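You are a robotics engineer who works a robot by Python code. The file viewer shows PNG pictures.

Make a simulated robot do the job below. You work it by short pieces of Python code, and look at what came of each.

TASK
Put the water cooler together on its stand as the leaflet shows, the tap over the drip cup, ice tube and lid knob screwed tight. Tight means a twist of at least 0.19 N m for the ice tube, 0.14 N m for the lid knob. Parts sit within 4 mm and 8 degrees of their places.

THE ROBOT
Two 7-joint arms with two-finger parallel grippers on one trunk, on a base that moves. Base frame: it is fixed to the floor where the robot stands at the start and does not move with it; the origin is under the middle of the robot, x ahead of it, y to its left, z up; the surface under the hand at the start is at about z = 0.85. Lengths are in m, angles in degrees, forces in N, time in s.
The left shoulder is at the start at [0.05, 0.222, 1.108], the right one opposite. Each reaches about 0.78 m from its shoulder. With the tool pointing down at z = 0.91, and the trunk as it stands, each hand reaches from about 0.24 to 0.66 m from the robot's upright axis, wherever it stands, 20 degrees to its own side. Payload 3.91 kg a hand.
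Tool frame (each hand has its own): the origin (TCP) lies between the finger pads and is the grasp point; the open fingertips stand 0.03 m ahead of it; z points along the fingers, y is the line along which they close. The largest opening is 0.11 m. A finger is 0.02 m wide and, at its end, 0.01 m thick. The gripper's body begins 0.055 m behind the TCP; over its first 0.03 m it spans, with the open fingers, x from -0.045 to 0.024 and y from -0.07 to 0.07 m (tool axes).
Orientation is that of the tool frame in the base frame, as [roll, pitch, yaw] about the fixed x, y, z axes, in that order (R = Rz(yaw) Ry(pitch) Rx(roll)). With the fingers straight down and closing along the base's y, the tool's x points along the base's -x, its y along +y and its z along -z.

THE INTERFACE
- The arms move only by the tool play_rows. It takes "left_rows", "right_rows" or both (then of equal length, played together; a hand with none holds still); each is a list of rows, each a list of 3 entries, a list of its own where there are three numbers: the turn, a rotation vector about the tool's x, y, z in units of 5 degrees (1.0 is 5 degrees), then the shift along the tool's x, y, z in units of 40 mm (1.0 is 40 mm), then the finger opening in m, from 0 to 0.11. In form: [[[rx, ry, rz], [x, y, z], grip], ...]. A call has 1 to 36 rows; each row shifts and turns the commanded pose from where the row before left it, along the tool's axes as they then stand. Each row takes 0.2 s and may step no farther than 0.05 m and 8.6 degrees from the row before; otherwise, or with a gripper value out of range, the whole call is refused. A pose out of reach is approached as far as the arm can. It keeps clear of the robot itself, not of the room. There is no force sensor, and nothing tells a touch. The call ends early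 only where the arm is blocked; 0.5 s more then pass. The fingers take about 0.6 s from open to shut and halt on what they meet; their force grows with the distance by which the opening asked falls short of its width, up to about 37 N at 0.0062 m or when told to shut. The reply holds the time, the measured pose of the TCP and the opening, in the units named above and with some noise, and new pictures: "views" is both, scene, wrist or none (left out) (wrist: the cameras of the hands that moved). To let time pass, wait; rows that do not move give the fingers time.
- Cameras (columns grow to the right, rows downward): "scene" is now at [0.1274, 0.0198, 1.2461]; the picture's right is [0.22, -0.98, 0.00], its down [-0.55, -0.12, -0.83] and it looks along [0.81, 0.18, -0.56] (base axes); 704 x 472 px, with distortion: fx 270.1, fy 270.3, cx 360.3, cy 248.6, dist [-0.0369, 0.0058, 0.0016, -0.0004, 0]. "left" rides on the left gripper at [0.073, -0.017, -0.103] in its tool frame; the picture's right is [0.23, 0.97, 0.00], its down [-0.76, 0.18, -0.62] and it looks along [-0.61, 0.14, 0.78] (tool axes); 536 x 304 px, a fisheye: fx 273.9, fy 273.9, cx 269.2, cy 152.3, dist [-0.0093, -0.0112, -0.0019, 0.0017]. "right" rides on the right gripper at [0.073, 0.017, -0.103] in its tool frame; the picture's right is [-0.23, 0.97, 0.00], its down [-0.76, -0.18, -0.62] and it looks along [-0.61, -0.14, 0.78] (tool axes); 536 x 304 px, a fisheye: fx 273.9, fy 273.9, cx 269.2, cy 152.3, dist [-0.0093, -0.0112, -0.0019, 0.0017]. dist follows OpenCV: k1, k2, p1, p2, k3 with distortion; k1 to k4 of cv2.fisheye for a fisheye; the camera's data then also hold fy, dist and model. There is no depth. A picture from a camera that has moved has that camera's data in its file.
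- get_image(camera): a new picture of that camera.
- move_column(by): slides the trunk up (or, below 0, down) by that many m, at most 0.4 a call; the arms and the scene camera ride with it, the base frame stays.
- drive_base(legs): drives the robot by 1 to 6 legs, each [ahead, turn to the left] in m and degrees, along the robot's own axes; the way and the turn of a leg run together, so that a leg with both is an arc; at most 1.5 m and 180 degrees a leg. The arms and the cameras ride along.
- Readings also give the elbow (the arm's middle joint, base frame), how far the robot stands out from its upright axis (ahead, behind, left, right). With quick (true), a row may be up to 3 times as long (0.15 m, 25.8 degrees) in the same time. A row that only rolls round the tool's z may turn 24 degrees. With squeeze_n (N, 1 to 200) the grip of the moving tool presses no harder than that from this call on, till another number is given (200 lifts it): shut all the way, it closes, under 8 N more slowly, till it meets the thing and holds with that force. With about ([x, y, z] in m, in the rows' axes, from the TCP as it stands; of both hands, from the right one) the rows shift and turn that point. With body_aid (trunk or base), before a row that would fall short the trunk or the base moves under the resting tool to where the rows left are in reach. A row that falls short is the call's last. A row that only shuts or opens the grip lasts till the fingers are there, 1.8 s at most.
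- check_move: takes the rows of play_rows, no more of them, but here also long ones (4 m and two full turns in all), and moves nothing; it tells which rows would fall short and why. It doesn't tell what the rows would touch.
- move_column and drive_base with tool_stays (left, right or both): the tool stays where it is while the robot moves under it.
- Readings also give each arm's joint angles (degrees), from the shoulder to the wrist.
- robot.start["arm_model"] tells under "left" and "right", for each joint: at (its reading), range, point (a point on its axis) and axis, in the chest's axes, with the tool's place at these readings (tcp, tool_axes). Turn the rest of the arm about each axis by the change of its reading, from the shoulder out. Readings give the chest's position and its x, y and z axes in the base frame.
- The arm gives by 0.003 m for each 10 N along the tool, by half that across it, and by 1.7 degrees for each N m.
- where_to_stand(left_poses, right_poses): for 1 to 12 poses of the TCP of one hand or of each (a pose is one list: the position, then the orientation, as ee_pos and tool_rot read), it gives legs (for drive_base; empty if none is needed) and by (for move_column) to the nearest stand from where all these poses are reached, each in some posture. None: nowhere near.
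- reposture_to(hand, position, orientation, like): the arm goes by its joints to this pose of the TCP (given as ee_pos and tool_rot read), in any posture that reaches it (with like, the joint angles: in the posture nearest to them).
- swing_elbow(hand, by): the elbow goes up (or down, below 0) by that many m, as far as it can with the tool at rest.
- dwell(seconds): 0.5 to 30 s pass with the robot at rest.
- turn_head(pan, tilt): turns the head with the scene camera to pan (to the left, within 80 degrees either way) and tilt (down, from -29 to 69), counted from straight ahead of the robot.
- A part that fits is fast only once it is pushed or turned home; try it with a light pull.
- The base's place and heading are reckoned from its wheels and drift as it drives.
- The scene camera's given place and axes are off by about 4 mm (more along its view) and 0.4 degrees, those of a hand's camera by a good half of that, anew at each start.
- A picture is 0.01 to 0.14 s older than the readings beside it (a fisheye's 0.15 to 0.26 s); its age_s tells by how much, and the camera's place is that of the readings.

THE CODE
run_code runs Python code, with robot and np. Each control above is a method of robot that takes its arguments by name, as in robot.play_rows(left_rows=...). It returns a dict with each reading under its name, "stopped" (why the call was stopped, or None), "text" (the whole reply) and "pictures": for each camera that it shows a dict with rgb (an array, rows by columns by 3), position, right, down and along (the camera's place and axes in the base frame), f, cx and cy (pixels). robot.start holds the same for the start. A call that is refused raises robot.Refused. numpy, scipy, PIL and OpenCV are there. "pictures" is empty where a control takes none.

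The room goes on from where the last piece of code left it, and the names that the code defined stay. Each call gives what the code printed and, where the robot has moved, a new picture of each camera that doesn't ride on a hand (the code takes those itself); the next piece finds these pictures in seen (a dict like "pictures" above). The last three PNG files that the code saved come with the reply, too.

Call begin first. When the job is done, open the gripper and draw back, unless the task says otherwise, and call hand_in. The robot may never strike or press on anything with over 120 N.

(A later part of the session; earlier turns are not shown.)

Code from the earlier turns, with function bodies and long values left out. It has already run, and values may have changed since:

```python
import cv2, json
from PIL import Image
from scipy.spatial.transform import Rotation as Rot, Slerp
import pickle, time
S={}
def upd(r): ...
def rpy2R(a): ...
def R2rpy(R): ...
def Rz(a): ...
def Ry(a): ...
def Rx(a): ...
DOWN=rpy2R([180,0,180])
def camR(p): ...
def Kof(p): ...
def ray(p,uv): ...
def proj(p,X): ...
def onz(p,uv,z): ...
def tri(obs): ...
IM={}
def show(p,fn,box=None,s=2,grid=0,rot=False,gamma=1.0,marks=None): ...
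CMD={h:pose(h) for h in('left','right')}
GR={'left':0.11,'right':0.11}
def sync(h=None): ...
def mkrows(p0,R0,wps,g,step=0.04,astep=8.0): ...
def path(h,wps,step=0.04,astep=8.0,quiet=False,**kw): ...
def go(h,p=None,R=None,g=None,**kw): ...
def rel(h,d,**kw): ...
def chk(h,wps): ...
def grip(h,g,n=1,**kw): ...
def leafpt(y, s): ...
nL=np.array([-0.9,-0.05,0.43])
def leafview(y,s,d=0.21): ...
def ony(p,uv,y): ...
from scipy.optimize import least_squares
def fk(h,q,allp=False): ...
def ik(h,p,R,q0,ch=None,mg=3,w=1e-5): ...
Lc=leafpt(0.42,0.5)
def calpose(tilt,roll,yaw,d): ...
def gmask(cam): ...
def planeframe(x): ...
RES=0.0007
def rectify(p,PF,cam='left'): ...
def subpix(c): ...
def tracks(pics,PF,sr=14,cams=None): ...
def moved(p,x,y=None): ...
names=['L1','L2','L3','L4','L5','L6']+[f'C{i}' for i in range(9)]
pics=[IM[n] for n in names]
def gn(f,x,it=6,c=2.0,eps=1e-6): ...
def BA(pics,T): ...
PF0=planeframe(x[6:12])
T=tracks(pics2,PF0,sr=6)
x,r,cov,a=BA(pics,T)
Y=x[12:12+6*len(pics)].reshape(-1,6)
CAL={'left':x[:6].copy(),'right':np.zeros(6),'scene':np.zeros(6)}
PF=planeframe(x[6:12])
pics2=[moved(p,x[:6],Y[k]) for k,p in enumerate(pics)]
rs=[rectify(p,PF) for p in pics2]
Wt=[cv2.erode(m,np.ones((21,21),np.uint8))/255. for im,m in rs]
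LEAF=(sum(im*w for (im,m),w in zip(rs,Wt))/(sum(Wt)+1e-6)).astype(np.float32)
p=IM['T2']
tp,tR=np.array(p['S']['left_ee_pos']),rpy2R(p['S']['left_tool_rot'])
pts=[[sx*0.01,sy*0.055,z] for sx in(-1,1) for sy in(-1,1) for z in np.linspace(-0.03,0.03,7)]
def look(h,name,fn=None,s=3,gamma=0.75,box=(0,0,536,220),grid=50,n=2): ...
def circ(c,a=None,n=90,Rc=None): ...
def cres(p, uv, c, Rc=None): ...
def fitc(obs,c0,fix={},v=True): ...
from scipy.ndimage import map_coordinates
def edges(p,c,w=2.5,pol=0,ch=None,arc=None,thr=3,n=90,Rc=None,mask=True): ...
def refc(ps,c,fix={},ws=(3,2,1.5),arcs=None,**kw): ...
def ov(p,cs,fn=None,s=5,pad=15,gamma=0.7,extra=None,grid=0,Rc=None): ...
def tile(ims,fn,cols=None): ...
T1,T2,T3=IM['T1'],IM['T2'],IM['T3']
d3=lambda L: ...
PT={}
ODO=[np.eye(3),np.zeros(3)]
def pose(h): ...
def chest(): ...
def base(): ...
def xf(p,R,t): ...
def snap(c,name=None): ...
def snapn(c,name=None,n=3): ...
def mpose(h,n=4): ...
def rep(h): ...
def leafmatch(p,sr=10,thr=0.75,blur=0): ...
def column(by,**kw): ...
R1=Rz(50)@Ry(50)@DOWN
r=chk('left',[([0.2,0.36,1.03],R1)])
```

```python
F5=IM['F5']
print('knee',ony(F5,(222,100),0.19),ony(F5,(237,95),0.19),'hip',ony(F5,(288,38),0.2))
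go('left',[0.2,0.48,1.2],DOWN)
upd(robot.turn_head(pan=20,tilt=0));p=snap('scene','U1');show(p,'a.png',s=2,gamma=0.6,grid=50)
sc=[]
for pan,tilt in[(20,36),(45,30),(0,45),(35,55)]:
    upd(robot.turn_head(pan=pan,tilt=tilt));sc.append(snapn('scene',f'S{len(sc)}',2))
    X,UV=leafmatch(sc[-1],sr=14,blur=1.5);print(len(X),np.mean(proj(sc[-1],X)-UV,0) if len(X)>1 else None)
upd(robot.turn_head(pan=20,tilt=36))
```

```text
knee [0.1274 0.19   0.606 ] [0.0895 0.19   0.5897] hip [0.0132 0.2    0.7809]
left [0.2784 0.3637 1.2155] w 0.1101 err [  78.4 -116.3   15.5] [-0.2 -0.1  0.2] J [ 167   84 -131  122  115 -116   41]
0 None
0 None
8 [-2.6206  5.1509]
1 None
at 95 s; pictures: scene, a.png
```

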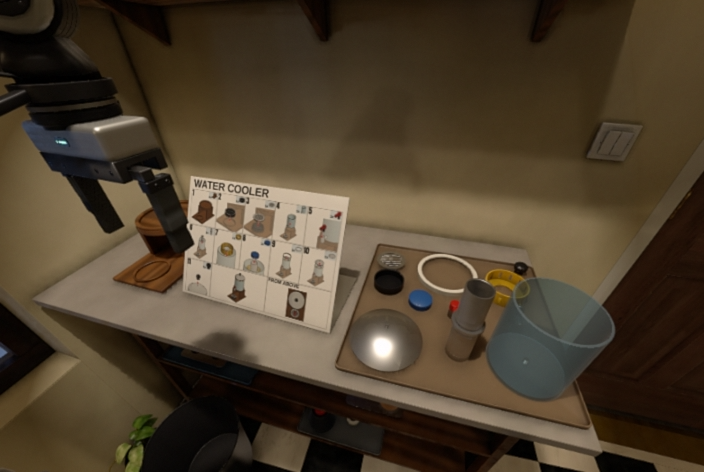

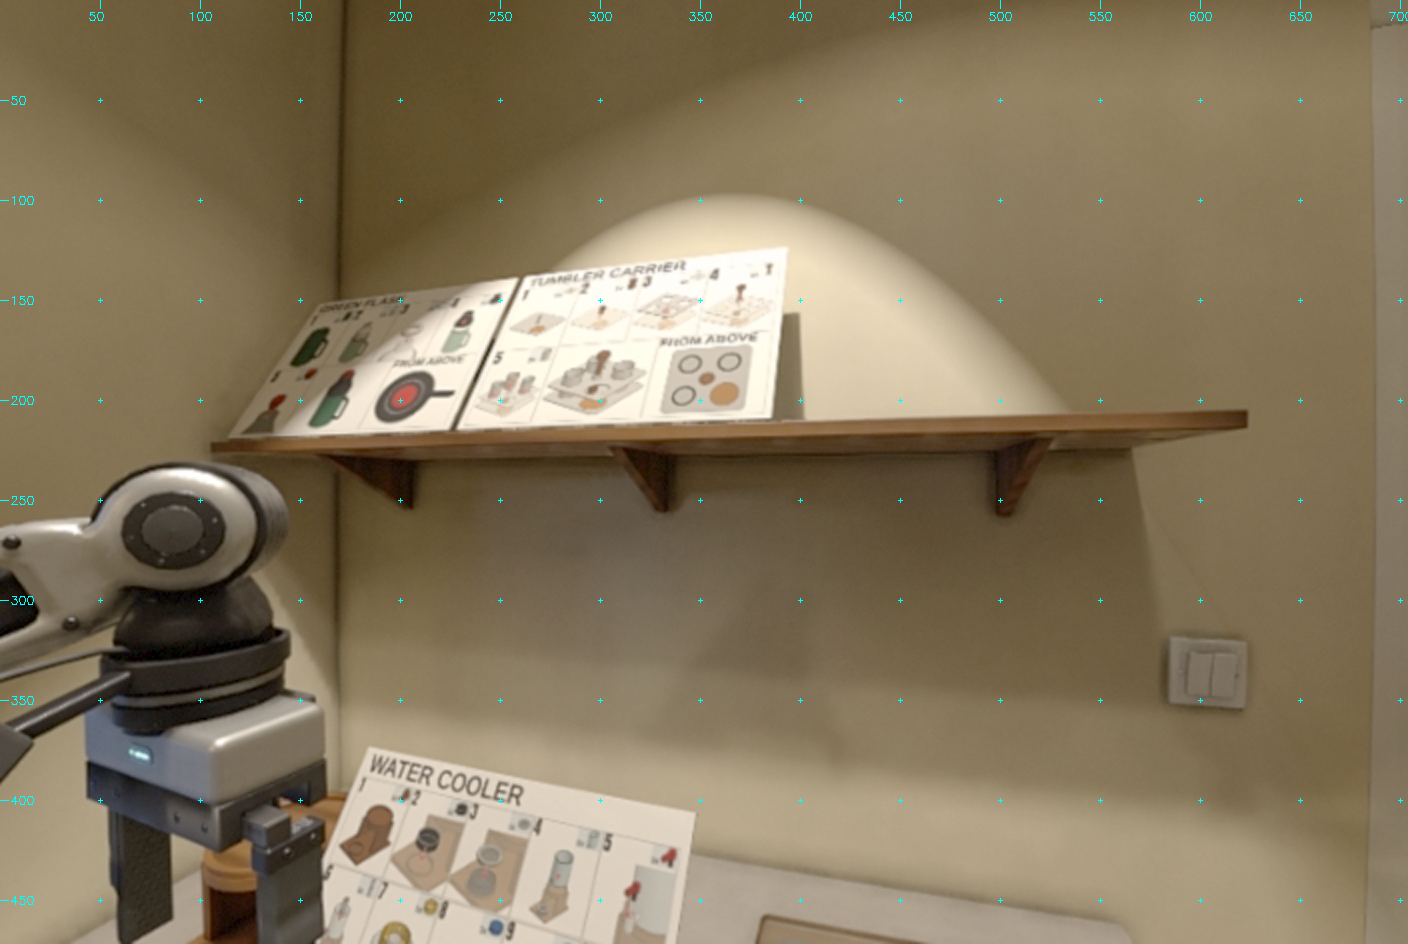

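```python
CMD['left']=mpose('left',2)
LAST={}
def path(h,wps,step=0.04,astep=8.0,quiet=False,tol=0.012,**kw):
    rows,p,R,g=mkrows(*CMD[h],wps,GR[h],step,astep)
    for i in range(0,len(rows),36):
        r=upd(robot.play_rows(**{h+'_rows':rows[i:i+36]},**kw));LAST['r']=r
        if r['stopped'] or 'short' in r['text']:
            print('STOPPED',r['stopped']);print(r['text'][:500]);CMD[h]=mpose(h,2);rep(h);raise RuntimeError('stopped')
    CMD[h]=(p,R);GR[h]=g
    if not quiet: rep(h)
    if np.linalg.norm(pose(h)[0]-p)>tol: print(r['text'][:500]);raise RuntimeError('off')
    return True
def ok(h,wps,v=True):
    rows,p,R,g=mkrows(*CMD[h],wps,GR[h],10,90)
    r=robot.check_move(**{h+'_rows':rows});good='every row is in reach' in r['text']
    if not good and v: print(r['text'][:700])
    return good
def safe(h,wps,**kw):
    if not ok(h,wps): raise RuntimeError('not in reach')
    return path(h,wps,**kw)
safe('left',[([0.35,0.36,1.2],Ry(-25)@DOWN),([0.33,0.5,1.25],Ry(-100)@DOWN)])
look('left','U2','a.png',gamma=0.6,n=2)
upd(robot.turn_head(pan=40,tilt=10));p=snap('scene','U3');show(p,'b.png',s=2,gamma=0.6,grid=50)
```

```text
left [0.3313 0.4983 1.2495] w 0.1101 err [ 1.3 -1.7 -0.5] [-0.  -0.1  0.1] J [ 145  143 -110  128   95  -32  -24]
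at 102 s; pictures: scene, a.png, b.png
```

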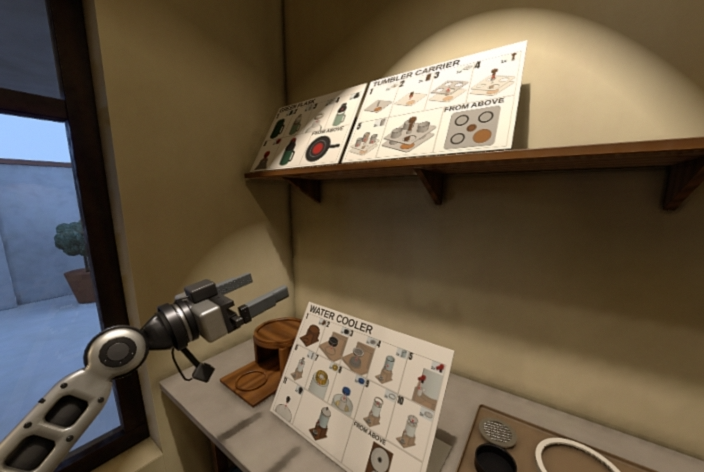

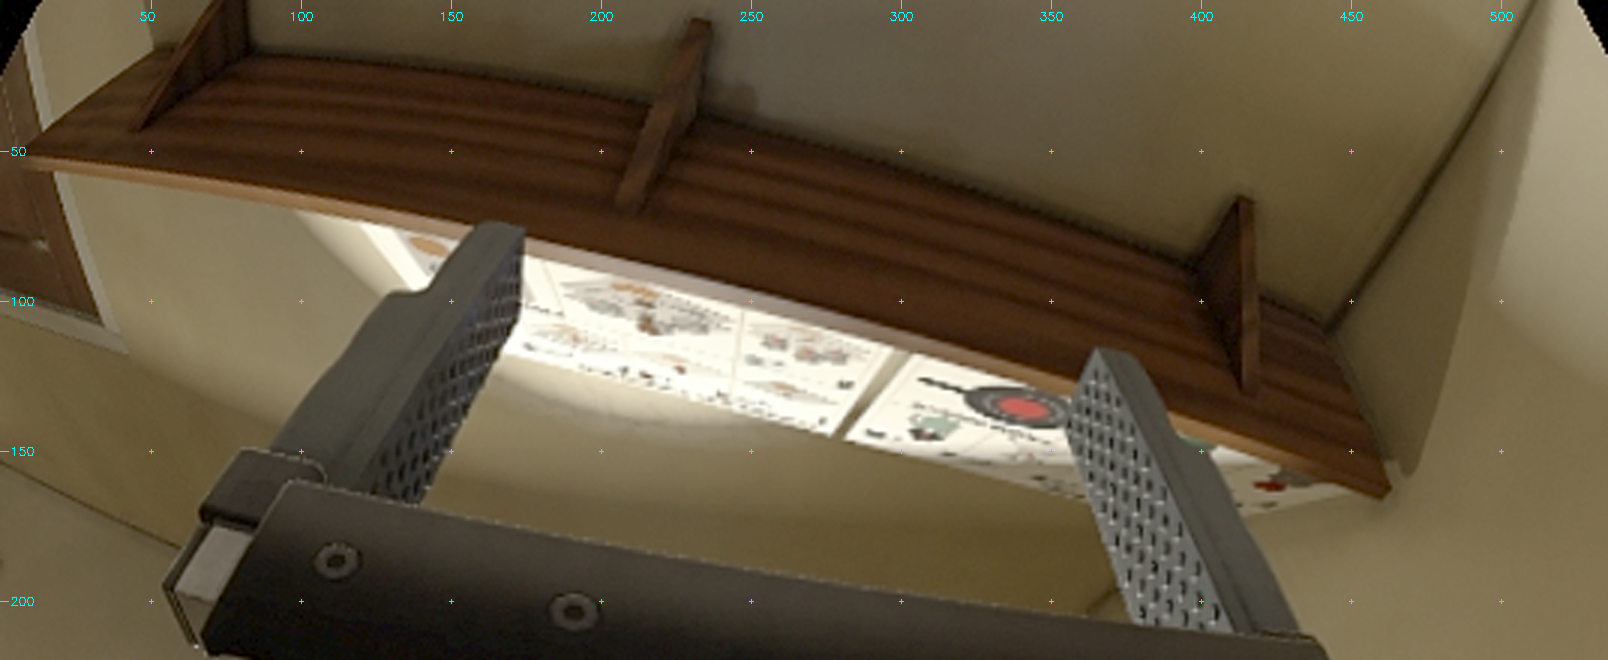

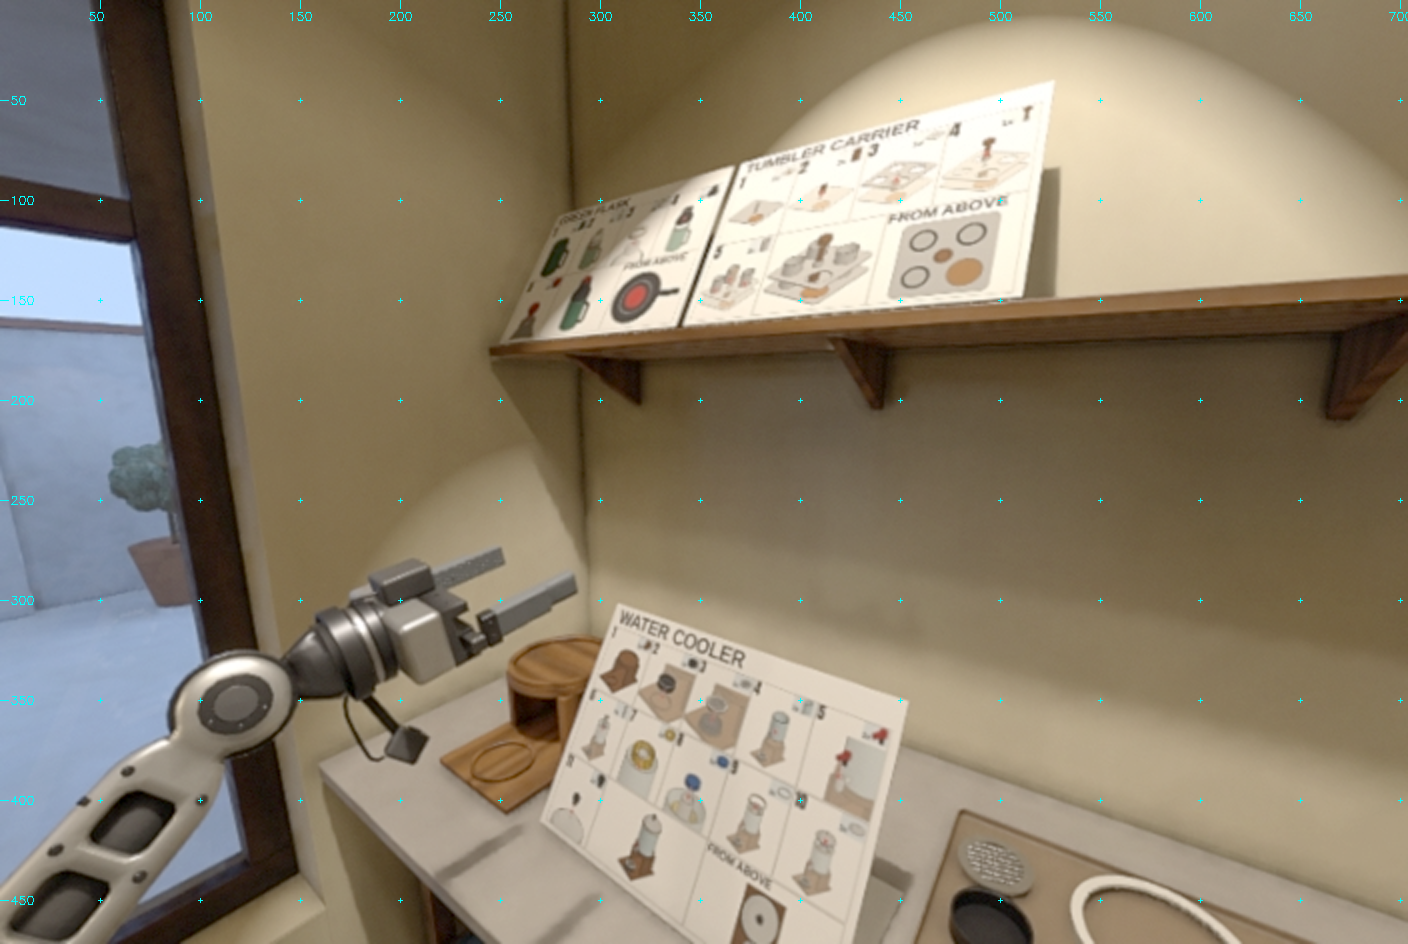

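```python
U1,U2,U3=IM['U1'],IM['U2'],IM['U3']
print('left front bottom',tri([(U2,(463,162)),(U3,(246,178)),(U1,(106,226))]))
print('right front bottom',tri([(U2,(9,51.5)),(U1,(623,214))]))
print('mid bracket tip',tri([(U2,(209,69.5)),(U3,(416,169.5)),(U1,(306.5,224))]))
print('mid bracket foot',tri([(U2,(233,7)),(U3,(439,204)),(U1,(331,256))]))
print('left bracket tip',tri([(U2,(416,130)),(U3,(284,177.5)),(U1,(164,228))]))
print('left bracket foot',tri([(U2,(414.5,66)),(U3,(319,202)),(U1,(205,254))]))
print('leaflet gap bottom',tri([(U2,(299,115)),(U3,(340,164))]))
for z in(1.45,1.46,1.47): print(z,onz(U2,[(100,66),(200,84),(300,112),(400,140)],z)[:,:2].ravel())
```

```text
left front bottom (array([0.6348, 1.0731, 1.4971]), [array([-0.3, -0.6]), array([-1.1, -0. ]), array([ 0.8, -0.1])])
right front bottom (array([ 0.76  , -0.2643,  1.4955]), [array([-1. , -1.2]), array([-2.2, -2.6])])
mid bracket tip (array([0.7421, 0.405 , 1.4885]), [array([-0., -0.]), array([0., 0.]), array([-0.1, -0. ])])
mid bracket foot (array([0.9176, 0.4183, 1.3999]), [array([0.1, 0.2]), array([-0.3,  0.3]), array([ 0.4, -0.1])])
left bracket tip (array([0.7081, 0.9202, 1.4934]), [array([-0.5, -1.5]), array([0.7, 0.2]), array([-2.3, -0.9])])
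left bracket foot (array([0.8847, 0.9383, 1.4042]), [array([-0.1, -0.2]), array([-0.3,  0.1]), array([ 0.2, -0.2])])
leaflet gap bottom (array([0.6777, 0.6107, 1.5129]), [array([-0.2, -0.4]), array([-0.3, -0.2])])
1.45 [0.6453 0.1949 0.6321 0.4083 0.6076 0.5901 0.5951 0.7996]
1.46 [0.6592 0.185  0.6455 0.4058 0.6203 0.5939 0.6072 0.8105]
1.47 [0.6731 0.1752 0.659  0.4033 0.6329 0.5976 0.6194 0.8215]
at 102 s; pictures: none, as the robot has not moved
```

```python
def drive(legs):
    b0=base();rel_={h:(Rz(-b0[2])@(CMD[h][0]-[b0[0],b0[1],0]),Rz(-b0[2])@CMD[h][1]) for h in CMD}
    r=upd(robot.drive_base(legs=[[float(a),float(b)] for a,b in legs]));LAST['r']=r
    print('drive',r['stopped'],r['text'].split('clock')[0][:300],base())
    for h in('left','right'): CMD[h]=mpose(h,2)
    return r
def wrap(a): return (a+180)%360-180
def legs_to(b,tgt,back=False):
    d=np.array(tgt[:2])-b[:2];a=np.degrees(np.arctan2(d[1],d[0]))+(180 if back else 0);L=np.linalg.norm(d)*(-1 if back else 1)
    out=[[0,wrap(a-b[2])],[L,0]]
    if len(tgt)>2: out.append([0,wrap(tgt[2]-a)])
    return [l for l in out if abs(l[0])>0.002 or abs(l[1])>0.4]
def body(p,R=None):
    b=base();return Rz(b[2])@np.array(p,float)+[b[0],b[1],0],(None if R is None else Rz(b[2])@R)
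safe('left',[([0.35,0.36,1.22],Ry(-40)@DOWN),([0.33,0.26,1.24],Ry(-25)@DOWN)])
safe('right',[([0.33,-0.26,1.24],Ry(-25)@DOWN)])
upd(robot.turn_head(pan=0,tilt=40))
print(S['stands out'])
L=legs_to(base(),(0.10,0.20,20));print(L)
drive(L)
```

```text
left [0.3287 0.2594 1.2381] w 0.1101 err [-1.3 -0.6 -1.9] [0.1 0.1 0.1] J [ 122   72  -80  134  104 -101   63]
right [ 0.3299 -0.2584  1.2395] w 0.11 err [-0.1  1.6 -0.5] [-0.2 -0.1  0.2] J [ 150   72 -110  133  -73   93 -120]
[0.351, 0.293, 0.562, 0.563]
[[0, np.float64(62.862583301674704)], [np.float64(0.22240687939000447), 0], [0, np.float64(-42.9625833016747)]]
drive None  [ 0.0953  0.2058 21.    ]
at 115 s; pictures: scene
```

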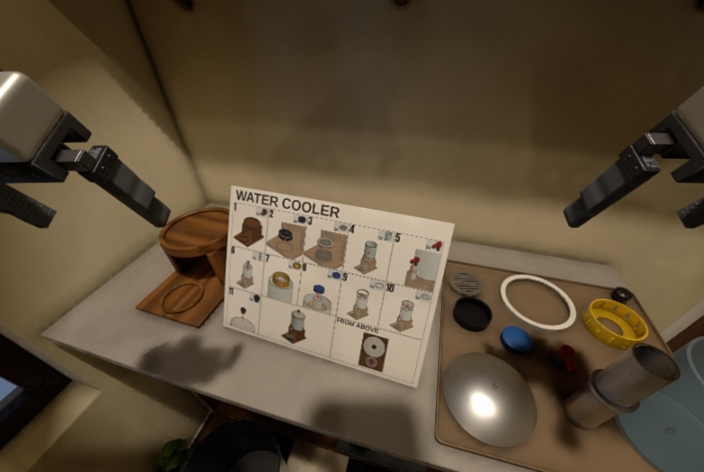

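```python
def planar(x,c):
    R=Rz(np.degrees(x[2]));return R,np.array([x[0],x[1],0])+c-R@c
def localize(ps,srs=(30,8,4),apply=True,blur=0,thr=0.7):
    c=np.r_[base()[:2],0];x=np.zeros(3)
    for sr in srs:
        M=[leafmatch(xf(p,*planar(x,c)),sr=sr,blur=blur,thr=thr) for p in ps]
        f=lambda x:np.concatenate([(proj(xf(p,*planar(x,c)),X)-UV).ravel() for p,(X,UV) in zip(ps,M) if len(X)>1])
        s=least_squares(f,x,loss='cauchy',f_scale=1.0 if sr>10 else 0.4,x_scale=0.001);x=s.x
    print('loc dx,dy mm',x[:2]*1000,'deg',np.degrees(x[2]).round(3),'n',len(s.fun)//2,'med',np.median(np.abs(s.fun)).round(2))
    R,t=planar(x,c)
    if apply:
        ODO[0],ODO[1]=R@ODO[0],R@ODO[1]+t
        for h in CMD: CMD[h]=(R@CMD[h][0]+t,R@CMD[h][1])
        print('base',base())
    return R,t
sc=[]
for pan,tilt in[(0,40),(25,35),(-15,50),(15,58)]:
    upd(robot.turn_head(pan=pan,tilt=tilt));sc.append(snapn('scene',None,2))
safe('left',[calpose(35,0,0,0.30)]);a=look('left','G1','a.png',n=3)
safe('left',[calpose(25,0,-20,0.30)]);b=look('left','G2',n=3)
Rc,tc=localize([a,b])
sc=[xf(p,Rc,tc) for p in sc]
def calib(ps,srs=(25,8,4),blur=1.5,sp=(0.007,0.005),thr=0.7):
    x=np.zeros(6)
    for sr in srs:
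        M=[leafmatch(moved(p,x),sr=sr,blur=blur,thr=thr) for p in ps]
        def f(z):
            r=[z[:6]/np.r_[[sp[0]]*3,[sp[1]]*3]]
            for k,(p,(X,UV)) in enumerate(zip(ps,M)):
                y=z[6+6*k:12+6*k];r.append(y/np.r_[[0.001]*3,[0.0004]*3])
                if len(X)>1: r.append(((proj(moved(p,z[:6],y),X)-UV)/0.4).ravel())
            return np.concatenate(r)
        z,r,cov=gn(f,np.r_[x,np.zeros(6*len(ps))]);x=z[:6]
    print('n',[len(m[0]) for m in M],'cam',np.degrees(x[:3]),x[3:]*1000,'sd',np.sqrt(np.diag(cov))[:6]*1000,'med',np.median(np.abs(r))*0.4)
    return x
xs=calib(sc)
```

```text
left hand would fall short: row 1 (row 1: joint 4 at its end (1 is at the shoulder); short by 0.071 m and 9.0 degrees; the last pose is in reach with the trunk moved by -0.05 m; with body_aid the robot looks for a place from which the rows are in reach)
Traceback (most recent call last):
  File "code27", line 20, in <module>
    safe('left',[calpose(35,0,0,0.30)]);a=look('left','G1','a.png',n=3)
    ~~~~^^^^^^^^^^^^^^^^^^^^^^^^^^^^^^^
  File "code24", line 20, in safe
    if not ok(h,wps): raise RuntimeError('not in reach')
                      ^^^^^^^^^^^^^^^^^^^^^^^^^^^^^^^^^^
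RuntimeError: not in reach
at 125 s; pictures: scene
```

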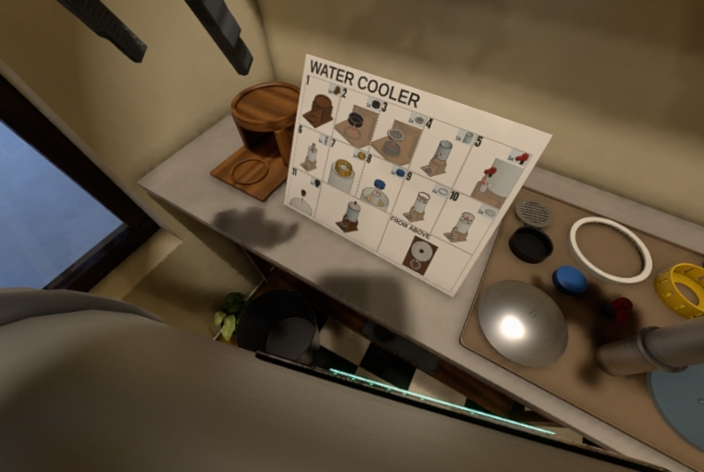

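```python
safe('left',[calpose(15,0,0,0.30)]);a=look('left','G1','a.png',n=3)
safe('left',[calpose(25,30,-35,0.30)]);b=look('left','G2',n=3)
localize([a],apply=False);localize([b],apply=False)
Rc,tc=localize([a,b])
sc=[xf(p,Rc,tc) for p in sc]
def calib(ps,srs=(25,8,4),blur=1.5,sp=(0.007,0.005),thr=0.7):
    x=np.zeros(6)
    for sr in srs:
        M=[leafmatch(moved(p,x),sr=sr,blur=blur,thr=thr) for p in ps]
        def f(z):
            r=[z[:6]/np.r_[[sp[0]]*3,[sp[1]]*3]]
            for k,(p,(X,UV)) in enumerate(zip(ps,M)):
                y=z[6+6*k:12+6*k];r.append(y/np.r_[[0.001]*3,[0.0004]*3])
                if len(X)>1: r.append(((proj(moved(p,z[:6],y),X)-UV)/0.4).ravel())
            return np.concatenate(r)
        z,r,cov=gn(f,np.r_[x,np.zeros(6*len(ps))]);x=z[:6]
    print('n',[len(m[0]) for m in M],'cam',np.degrees(x[:3]),x[3:]*1000,'sd',np.sqrt(np.diag(cov))[:6]*1000,'med',np.median(np.abs(r))*0.4)
    return x
xs=calib(sc)
```

```text
left [0.4305 0.4125 1.1623] w 0.1101 err [ 0.4 -0.5 -0. ] [-0.1 -0.1  0.2] J [108  34 -87 118  96 -88  63]
left [0.4251 0.4819 1.1471] w 0.1101 err [ 0.9 -0.8 -0.3] [-0.2 -0.4  0.3] J [100  56 -84 121  98 -75 -20]
loc dx,dy mm [ 6.1934 -2.3514] deg -0.685 n 146 med 0.13
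loc dx,dy mm [ 8.079  -2.2018] deg -0.522 n 151 med 0.21
loc dx,dy mm [ 8.8221 -4.653 ] deg -0.301 n 298 med 0.42
base [ 0.1041  0.2011 20.6986]
n [266, 266, 266, 266] cam [-0.4061  0.1519  0.154 ] [-7.1457  4.3736  2.9077] sd [0.7665 0.7486 0.5495 0.3542 0.3673 0.2451] med 0.0798671919439613
at 132 s; pictures: scene, a.png
```

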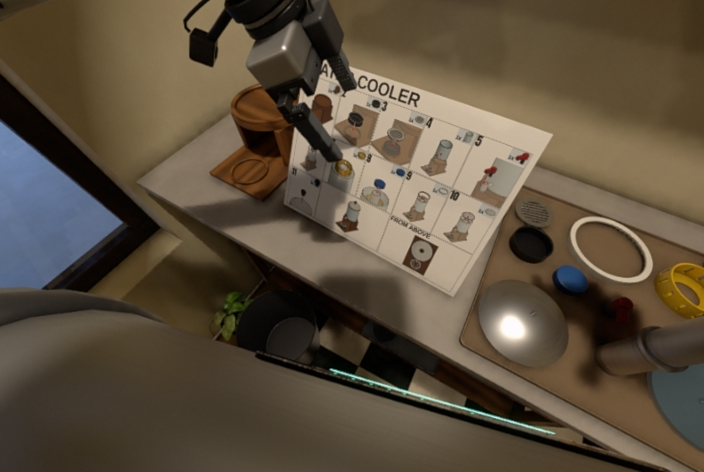

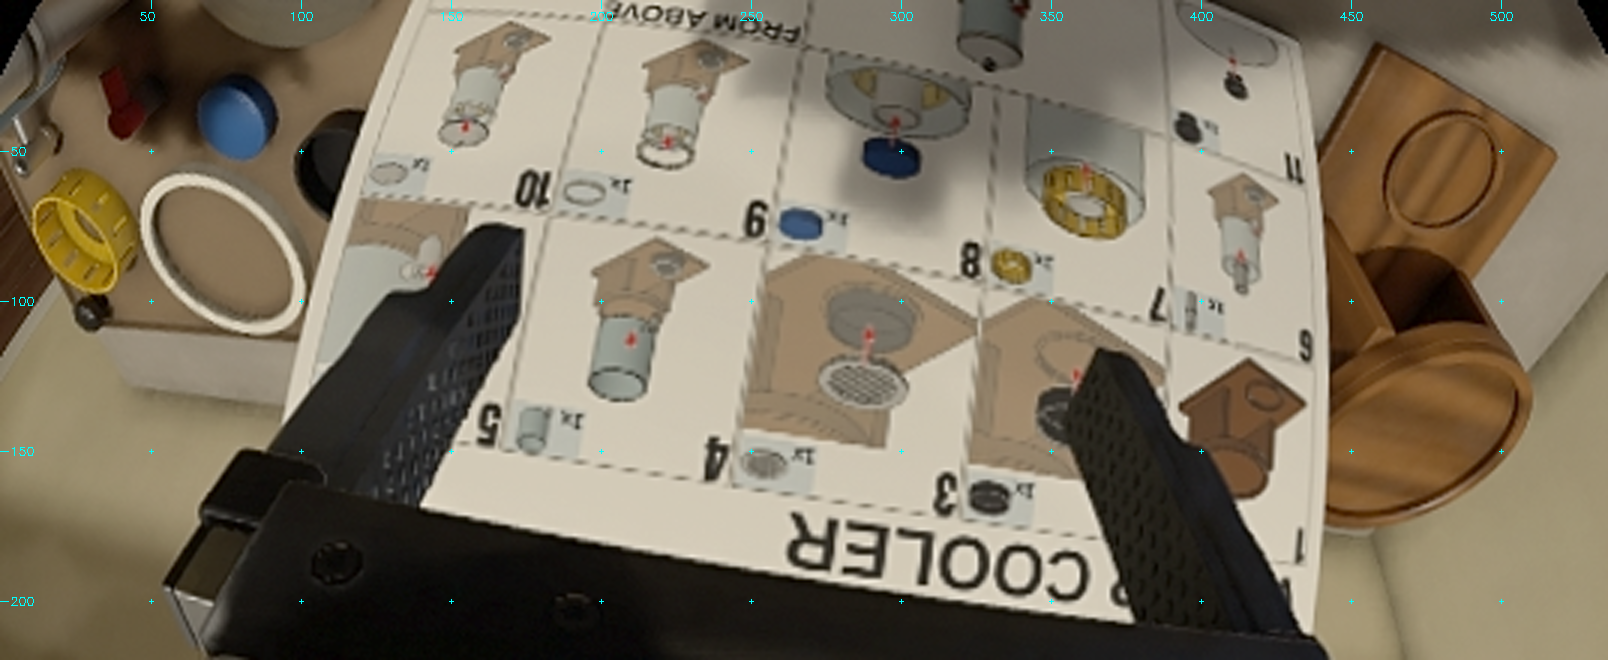

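```python
GL=[IM['G1'],IM['G2']]
for i,c in enumerate([(25,90,-20,0.29),(25,150,-10,0.29),(20,-60,-10,0.29),(10,-10,10,0.27)]):
    w=calpose(*c)
    print(w[0],(w[0]+0.03*w[1][:,2]-Lc)@nL)
    if ok('left',[w]): path('left',[w]);GL.append(look('left',f'G{i+3}',n=3))
safe('left',[body([0.33,0.3,1.24],Ry(-25)@DOWN)])
def calposeR(tilt,roll,yaw,d,L=leafpt(0.38,0.5)):
    R=Rz(yaw)@Ry(-tilt)@DOWN@Rz(roll)
    v=R@np.array([-0.33,-0.08,0.94]);v/=np.linalg.norm(v)
    return L-d*v-R@np.array([0.073,0.017,-0.103]),R
GRr=[]
safe('right',[([0.42,0.15,1.24],Rz(20)@Ry(-25)@DOWN)])
for i,c in enumerate([(25,0,20,0.28),(40,0,45,0.28),(35,60,30,0.28),(35,-60,30,0.28),(35,-120,30,0.28),(15,-30,10,0.27)]):
    w=calposeR(*c)
    print(w[0],(w[0]+0.03*w[1][:,2]-Lc)@nL)
    if ok('right',[w]): path('right',[w]);GRr.append(look('right',f'R{i}',n=3))
tile([p['rgb'] for p in GL+GRr],'a.png',3)
```

```text
[0.4367 0.4678 1.1472] 0.09886549915008569
left [0.4375 0.4672 1.1468] w 0.1101 err [ 0.9 -0.6 -0.4] [-0.  -0.  -0.1] J [101  53 -84 124  90 -77 -58]
[0.4487 0.4463 1.1569] 0.09266687181414943
left [0.4491 0.4463 1.1578] w 0.1101 err [ 0.5 -0.   0.9] [0.1 0.  0.1] J [ 104   46  -85  123   88  -80 -102]
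[0.4349 0.4086 1.1535] 0.10716884963196228
left hand would fall short: row 2 (row 2: joint 7 at its end (1 is at the shoulder); short by 0.02 m and 78.0 degrees; another posture of the arm reaches the last pose; with body_aid the robot looks for a place from which the rows are in reach)
[0.4624 0.4056 1.142 ] 0.08140785717917302
left [0.4646 0.406  1.1418] w 0.1101 err [ 2.2  0.3 -0.2] [-0.1  0.1  0.2] J [102  29 -85 109  94 -93  80]
left [0.3059 0.5976 1.2407] w 0.1101 err [-0.9 -0.8  0.7] [-0.1 -0.3 -0.2] J [ 114   79  -70  131  102 -104   53]
right [0.4208 0.1486 1.2404] w 0.11 err [ 0.8 -1.4  0.4] [-0.2 -0.1  0.2] J [ 151   52 -101  139  -62   86  -96]
[0.4219 0.3559 1.1331] 0.11125392517408857
right [0.4221 0.3553 1.1349] w 0.11 err [ 0.2 -0.6  1.8] [-0.2  0.   0.2] J [ 130    5 -108  115  -82   69  -74]
[0.4167 0.3004 1.1063] 0.10694364570689929
right [0.4172 0.3002 1.108 ] w 0.11 err [ 0.5 -0.2  1.7] [ 0.1 -0.   0.5] J [ 132   18 -117  142 -119   59  -69]
[0.411  0.3489 1.1245] 0.11592164489310099
right [0.4125 0.3475 1.1254] w 0.11 err [ 1.5 -1.4  0.9] [-0.1  0.2  0.1] J [ 124    8 -104  126 -101   74   -8]
[0.4212 0.3159 1.1191] 0.10608515427224513
right [0.422  0.3158 1.1191] w 0.11 err [ 0.8 -0.1  0. ] [-0.2 -0.2 -0.1] J [ 134   11 -113  132 -101   64 -126]
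[0.4377 0.3191 1.1302] 0.09586424448440137
right hand would fall short: row 1 (row 1: joint 7 at its end (1 is at the shoulder); short by 0.005 m and 14.0 degrees; another posture of the arm reaches the last pose; with body_aid the robot looks for a place from which the rows are in reach)
[0.4507 0.3665 1.1376] 0.08992146088342817
right [0.4503 0.3657 1.1385] w 0.11 err [-0.4 -0.7  0.9] [-0.1  0.3  0.1] J [ 126    6 -109  102  -71   73 -110]
at 165 s; pictures: scene, a.png
```

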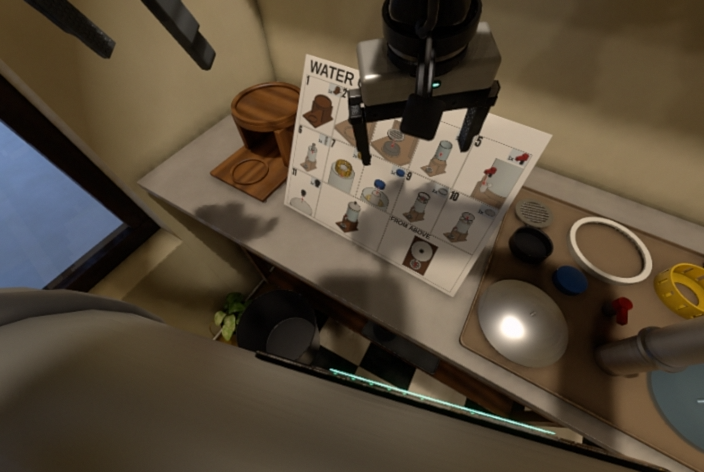

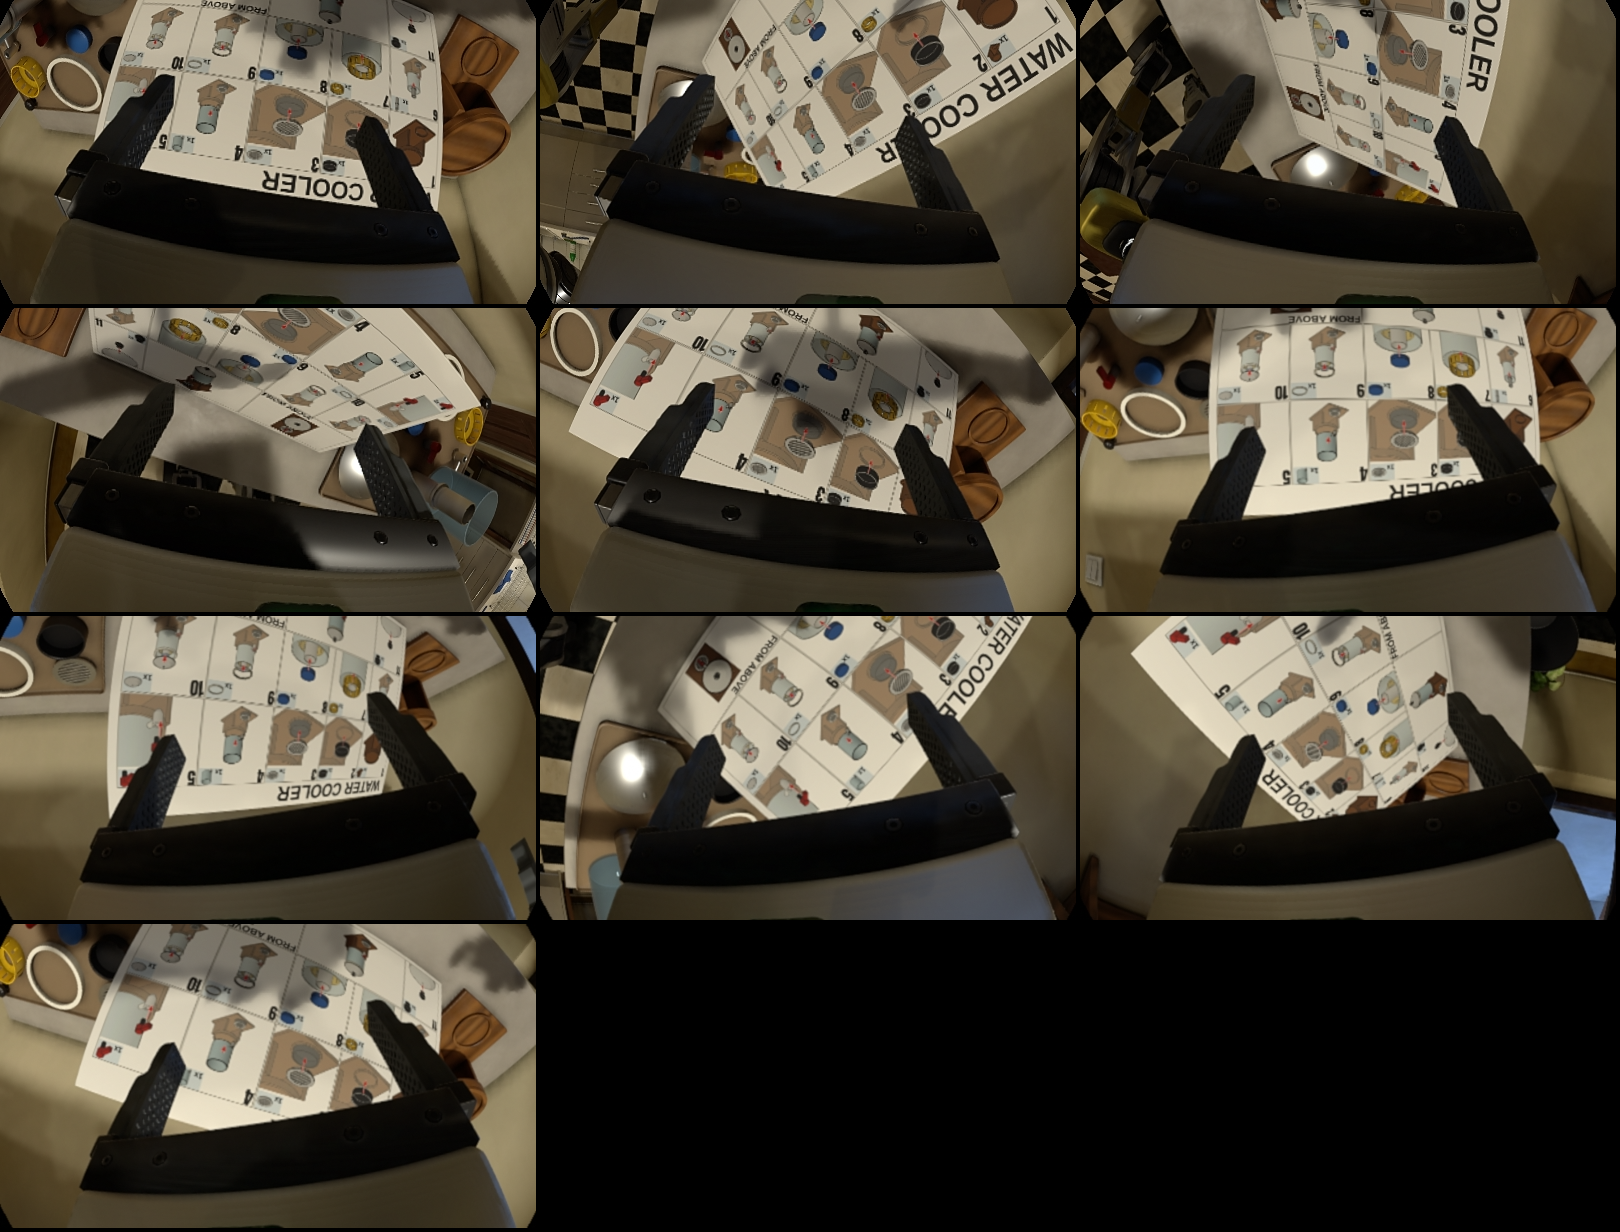

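```python
GL[0]=xf(GL[0],Rc,tc);GL[1]=xf(GL[1],Rc,tc)
V=[]
for n in names:
    q=dict(IM[n]);q['cam']='left';V.append((q,0,0,1.0))
V+=[(p,0,1,0.6) for p in GL]+[(p,1,1,0.6) for p in GRr]+[(p,2,1,0.7) for p in sc]
cb=np.r_[0.45,0.4,0]
z=np.zeros(27+6*len(V));z[12:18]=xs
def vcam(z,k):
    p,ci,st,sg=V[k];q=moved(p,z[6*ci:6*ci+6],z[27+6*k:33+6*k])
    return xf(q,*planar(z[18:21],cb)) if st else q
def leafx(z,X): return (X-Lc)@Rot.from_rotvec(z[21:24]).as_matrix().T+Lc+z[24:27]
for sr in(14,5):
    M=[leafmatch(vcam(z,k),sr=sr,blur=[0,1.0,1.5][V[k][1]]) for k in range(len(V))]
    M=[(X[::2],U[::2]) for X,U in M]
    def f(z):
        r=[z[:18]/np.tile(np.r_[[0.007]*3,[0.005]*3],3)]
        for k in range(len(V)):
            r.append(z[27+6*k:33+6*k]/np.r_[[0.0015]*3,[0.0006]*3]/V[k][3])
            r.append(((proj(vcam(z,k),leafx(z,M[k][0]))-M[k][1])/0.4).ravel())
        return np.concatenate(r)
    z,r,cov=gn(f,z,it=4)
sd=np.sqrt(np.diag(cov))
for i in range(3): print(np.degrees(z[6*i:6*i+3]),z[6*i+3:6*i+6]*1000,'sd',sd[6*i+3:6*i+6]*1000)
print('stand',z[18:21]*1000,'leaf',z[21:27]*1000,np.median(np.abs(r))*.4)
Y=z[27:].reshape(-1,6);print(np.c_[np.degrees(Y[:,:3]),Y[:,3:]*1000].round(2)[15:])
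```

```text
[ 0.0199  0.0999 -0.0554] [ 0.1445 -0.3089 -0.0247] sd [0.2284 0.3684 0.4177]
[ 0.0657 -0.1585  0.0423] [ 0.4454 -0.4813 -0.7566] sd [0.3527 0.47   0.3905]
[-0.4257 -0.1019 -0.1596] [-5.4812  4.1539  2.8077] sd [0.5032 0.5407 0.4972]
stand [-0.0162  0.2751 -5.6936] leaf [-0.5546  0.283   1.6774 -0.0711  0.3102  0.0645] 0.06287433326794911
[[-0.02  0.03 -0.04 -0.24 -0.14 -0.3 ]
 [ 0.02 -0.01  0.04  0.29 -0.13 -0.74]
 [-0.01 -0.07  0.05  1.26 -0.04 -0.1 ]
 [ 0.04 -0.01 -0.02  0.36  0.25  0.34]
 [-0.01  0.06  0.05 -0.44  0.02 -0.21]
 [ 0.    0.02 -0.02 -0.58 -0.27  0.22]
 [ 0.    0.02  0.05 -0.53 -0.11 -0.03]
 [-0.03  0.03 -0.06  0.28 -0.7  -0.62]
 [ 0.01 -0.01 -0.01  0.2   0.19 -0.31]
 [ 0.01  0.01  0.06 -0.09  0.6   0.13]
 [ 0.01  0.02  0.01 -0.27 -0.04  0.02]
 [ 0.    0.   -0.01  0.26  0.22 -0.17]
 [ 0.01  0.02  0.01 -0.47 -0.08  0.16]
 [-0.01 -0.04  0.01  0.3   0.27 -0.06]]
at 165 s; pictures: none, as the robot has not moved
```

```python
def compose(a,b):
    Ra=Rot.from_rotvec(a[:3]);return np.r_[(Ra*Rot.from_rotvec(b[:3])).as_rotvec(),a[3:]+Ra.apply(b[3:])]
for i,c in enumerate(['left','right','scene']): CAL[c]=compose(CAL[c],z[6*i:6*i+6])
for n in ['T1','T2','T3']+names: IM[n]=moved(IM[n],z[:6]);IM[n]['cam']='left'
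R,t=planar(z[18:21],cb);ODO[0],ODO[1]=R@ODO[0],R@ODO[1]+t
for h in CMD: CMD[h]=(R@CMD[h][0]+t,R@CMD[h][1])
PF=(leafx(z,PF[0]),Rot.from_rotvec(z[21:24]).as_matrix()@PF[1])
pickle.dump((CAL,PF,LEAF),open('cal.pkl','wb'))
print(base())
def aim(h,X,R,d,v=None):
    sg=-1 if h=='left' else 1
    v=np.array(v if v else [-0.33,-0.08*sg,0.94]);v=R@v/np.linalg.norm(v)
    return np.array(X)-d*v-R@np.array([0.073,0.017*sg,-0.103]),R
safe('right',[([0.42,0.15,1.22],Rz(20)@Ry(-20)@DOWN),([0.5,0.02,1.2],Rz(10)@Ry(-10)@DOWN)])
w=aim('left',[0.47,0.79,0.88],Rz(10)@Ry(-25)@DOWN,0.27);print(w[0])
safe('left',[([0.36,0.75,1.18],w[1]),w]);look('left','S1','a.png')
w=aim('left',[0.57,0.80,0.98],Rz(10)@Ry(-15)@DOWN,0.25);print(w[0])
safe('left',[([0.42,0.77,1.14],None),w]);look('left','S2','b.png')
w=aim('left',[0.5,0.79,0.93],Rz(35)@Ry(-45)@DOWN,0.28);print(w[0])
safe('left',[([0.42,0.75,1.13],None),w]);look('left','S3','c.png')
```

```text
[ 0.103   0.2034 20.3724]
right [0.5007 0.0206 1.2012] w 0.11 err [0.7 0.6 1.2] [ 0.5 -0.   0.2] J [ 146   79 -114  129  -71  102 -120]
[0.3936 0.7718 1.01  ]
left [0.3936 0.7711 1.0101] w 0.1101 err [ 0.  -0.7  0.1] [-0.1 -0.1 -0.1] J [ 79  81 -89  99  83 -56   8]
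[0.5278 0.7895 1.1052]
left [0.5268 0.7898 1.1057] w 0.1101 err [-0.9  0.3  0.5] [0.  0.  0.3] J [ 91  47 -80  54  85 -84  -3]
[0.399  0.7126 1.0296]
left [0.3997 0.7132 1.0304] w 0.1101 err [0.7 0.5 0.8] [-0.1  0.3  0.3] J [ 70  83 -84 124  37 -60  73]
at 178 s; pictures: scene, a.png, b.png, c.png
```

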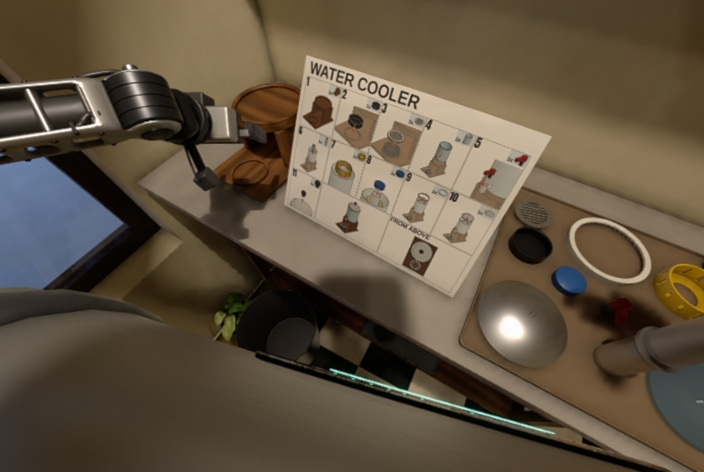

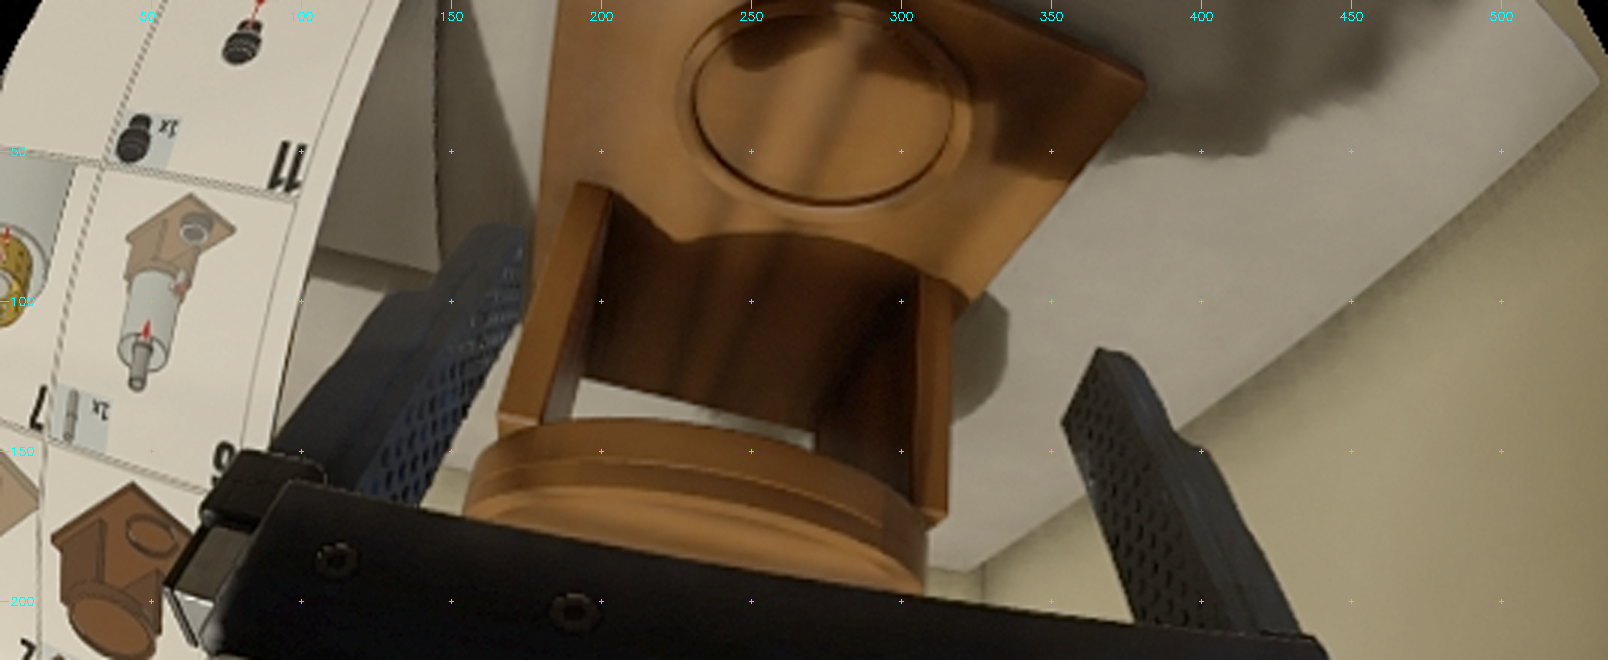

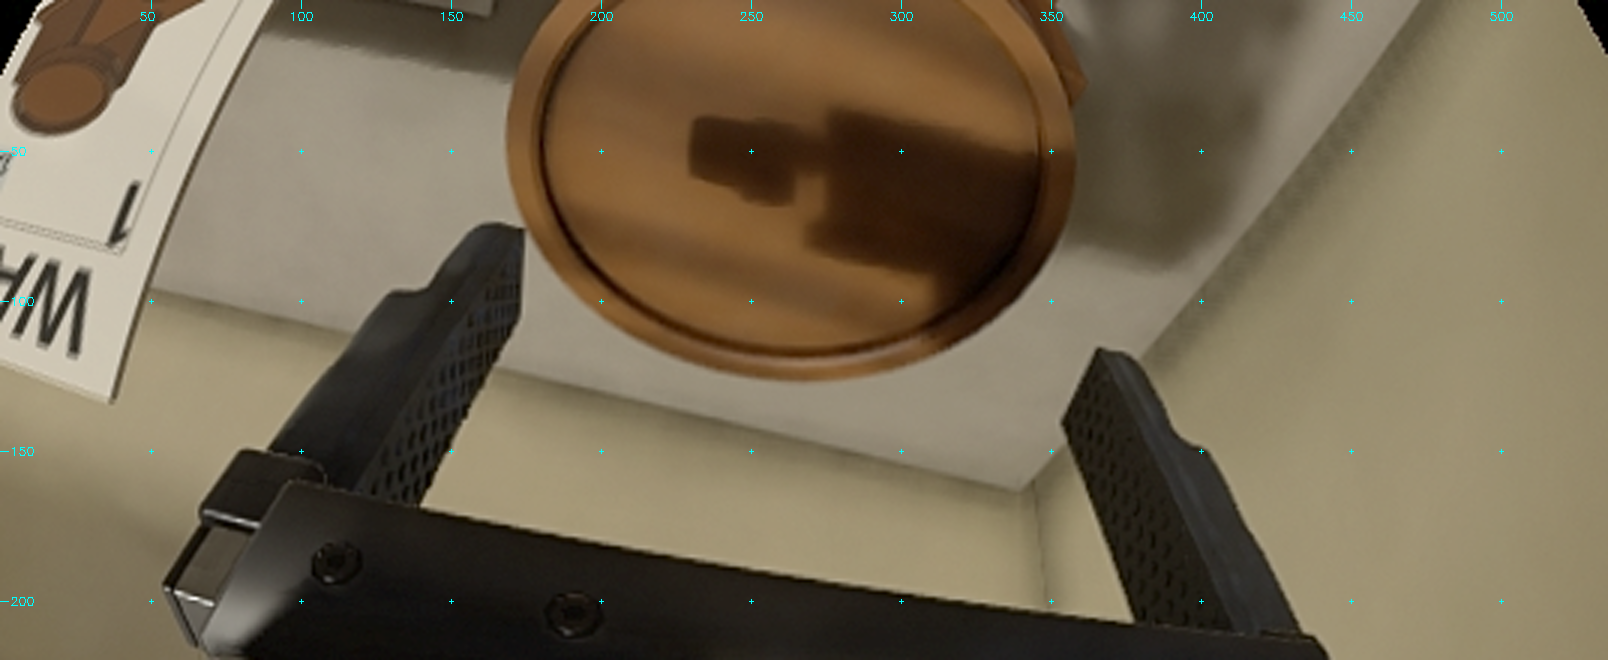

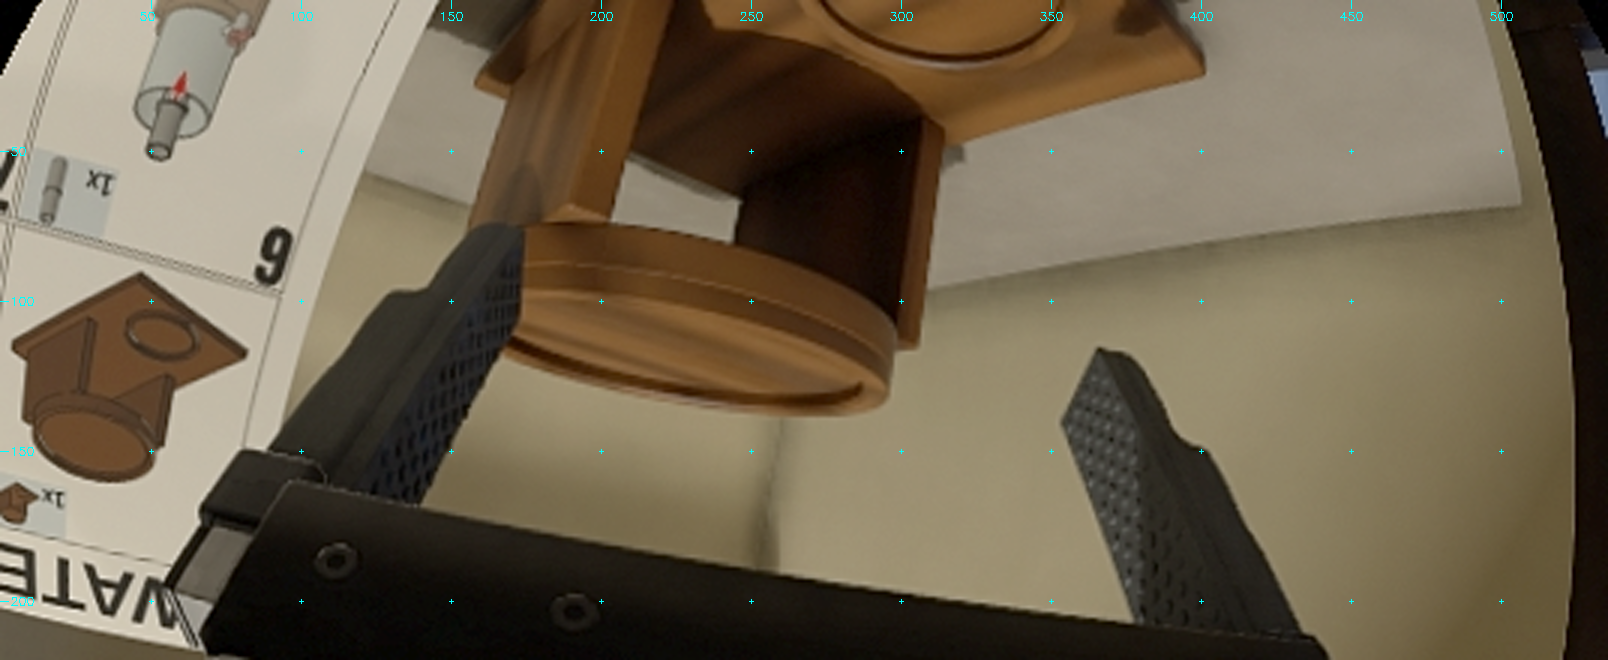

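```python
w=aim('left',[0.50,0.79,0.90],Rz(-45)@Ry(-12)@DOWN,0.32);print(w[0])
safe('left',[([0.40,0.76,1.12],None),w]);look('left','S4','a.png')
w=aim('left',[0.47,0.79,0.88],Rz(20)@Ry(-5)@DOWN,0.33);print(w[0])
safe('left',[w]);look('left','S5','b.png')
safe('left',[body([0.33,0.3,1.24],Ry(-25)@DOWN)])
```

```text
[0.4422 0.8356 1.0868]
left [0.4419 0.8357 1.0856] w 0.1101 err [-0.3  0.1 -1.2] [-0.1 -0.1  0.1] J [ 88  54 -77  46  93 -94 -72]
[0.4226 0.7627 1.0834]
left [0.4231 0.7629 1.0827] w 0.1101 err [ 0.6  0.2 -0.7] [-0.1 -0.1  0.3] J [ 84  63 -76  81  84 -94  17]
left [0.3072 0.6006 1.2394] w 0.1101 err [-0.7  1.1 -0.6] [-0.  -0.2  0.4] J [ 100   79  -56  131  100 -106   54]
at 187 s; pictures: scene, a.png, b.png
```

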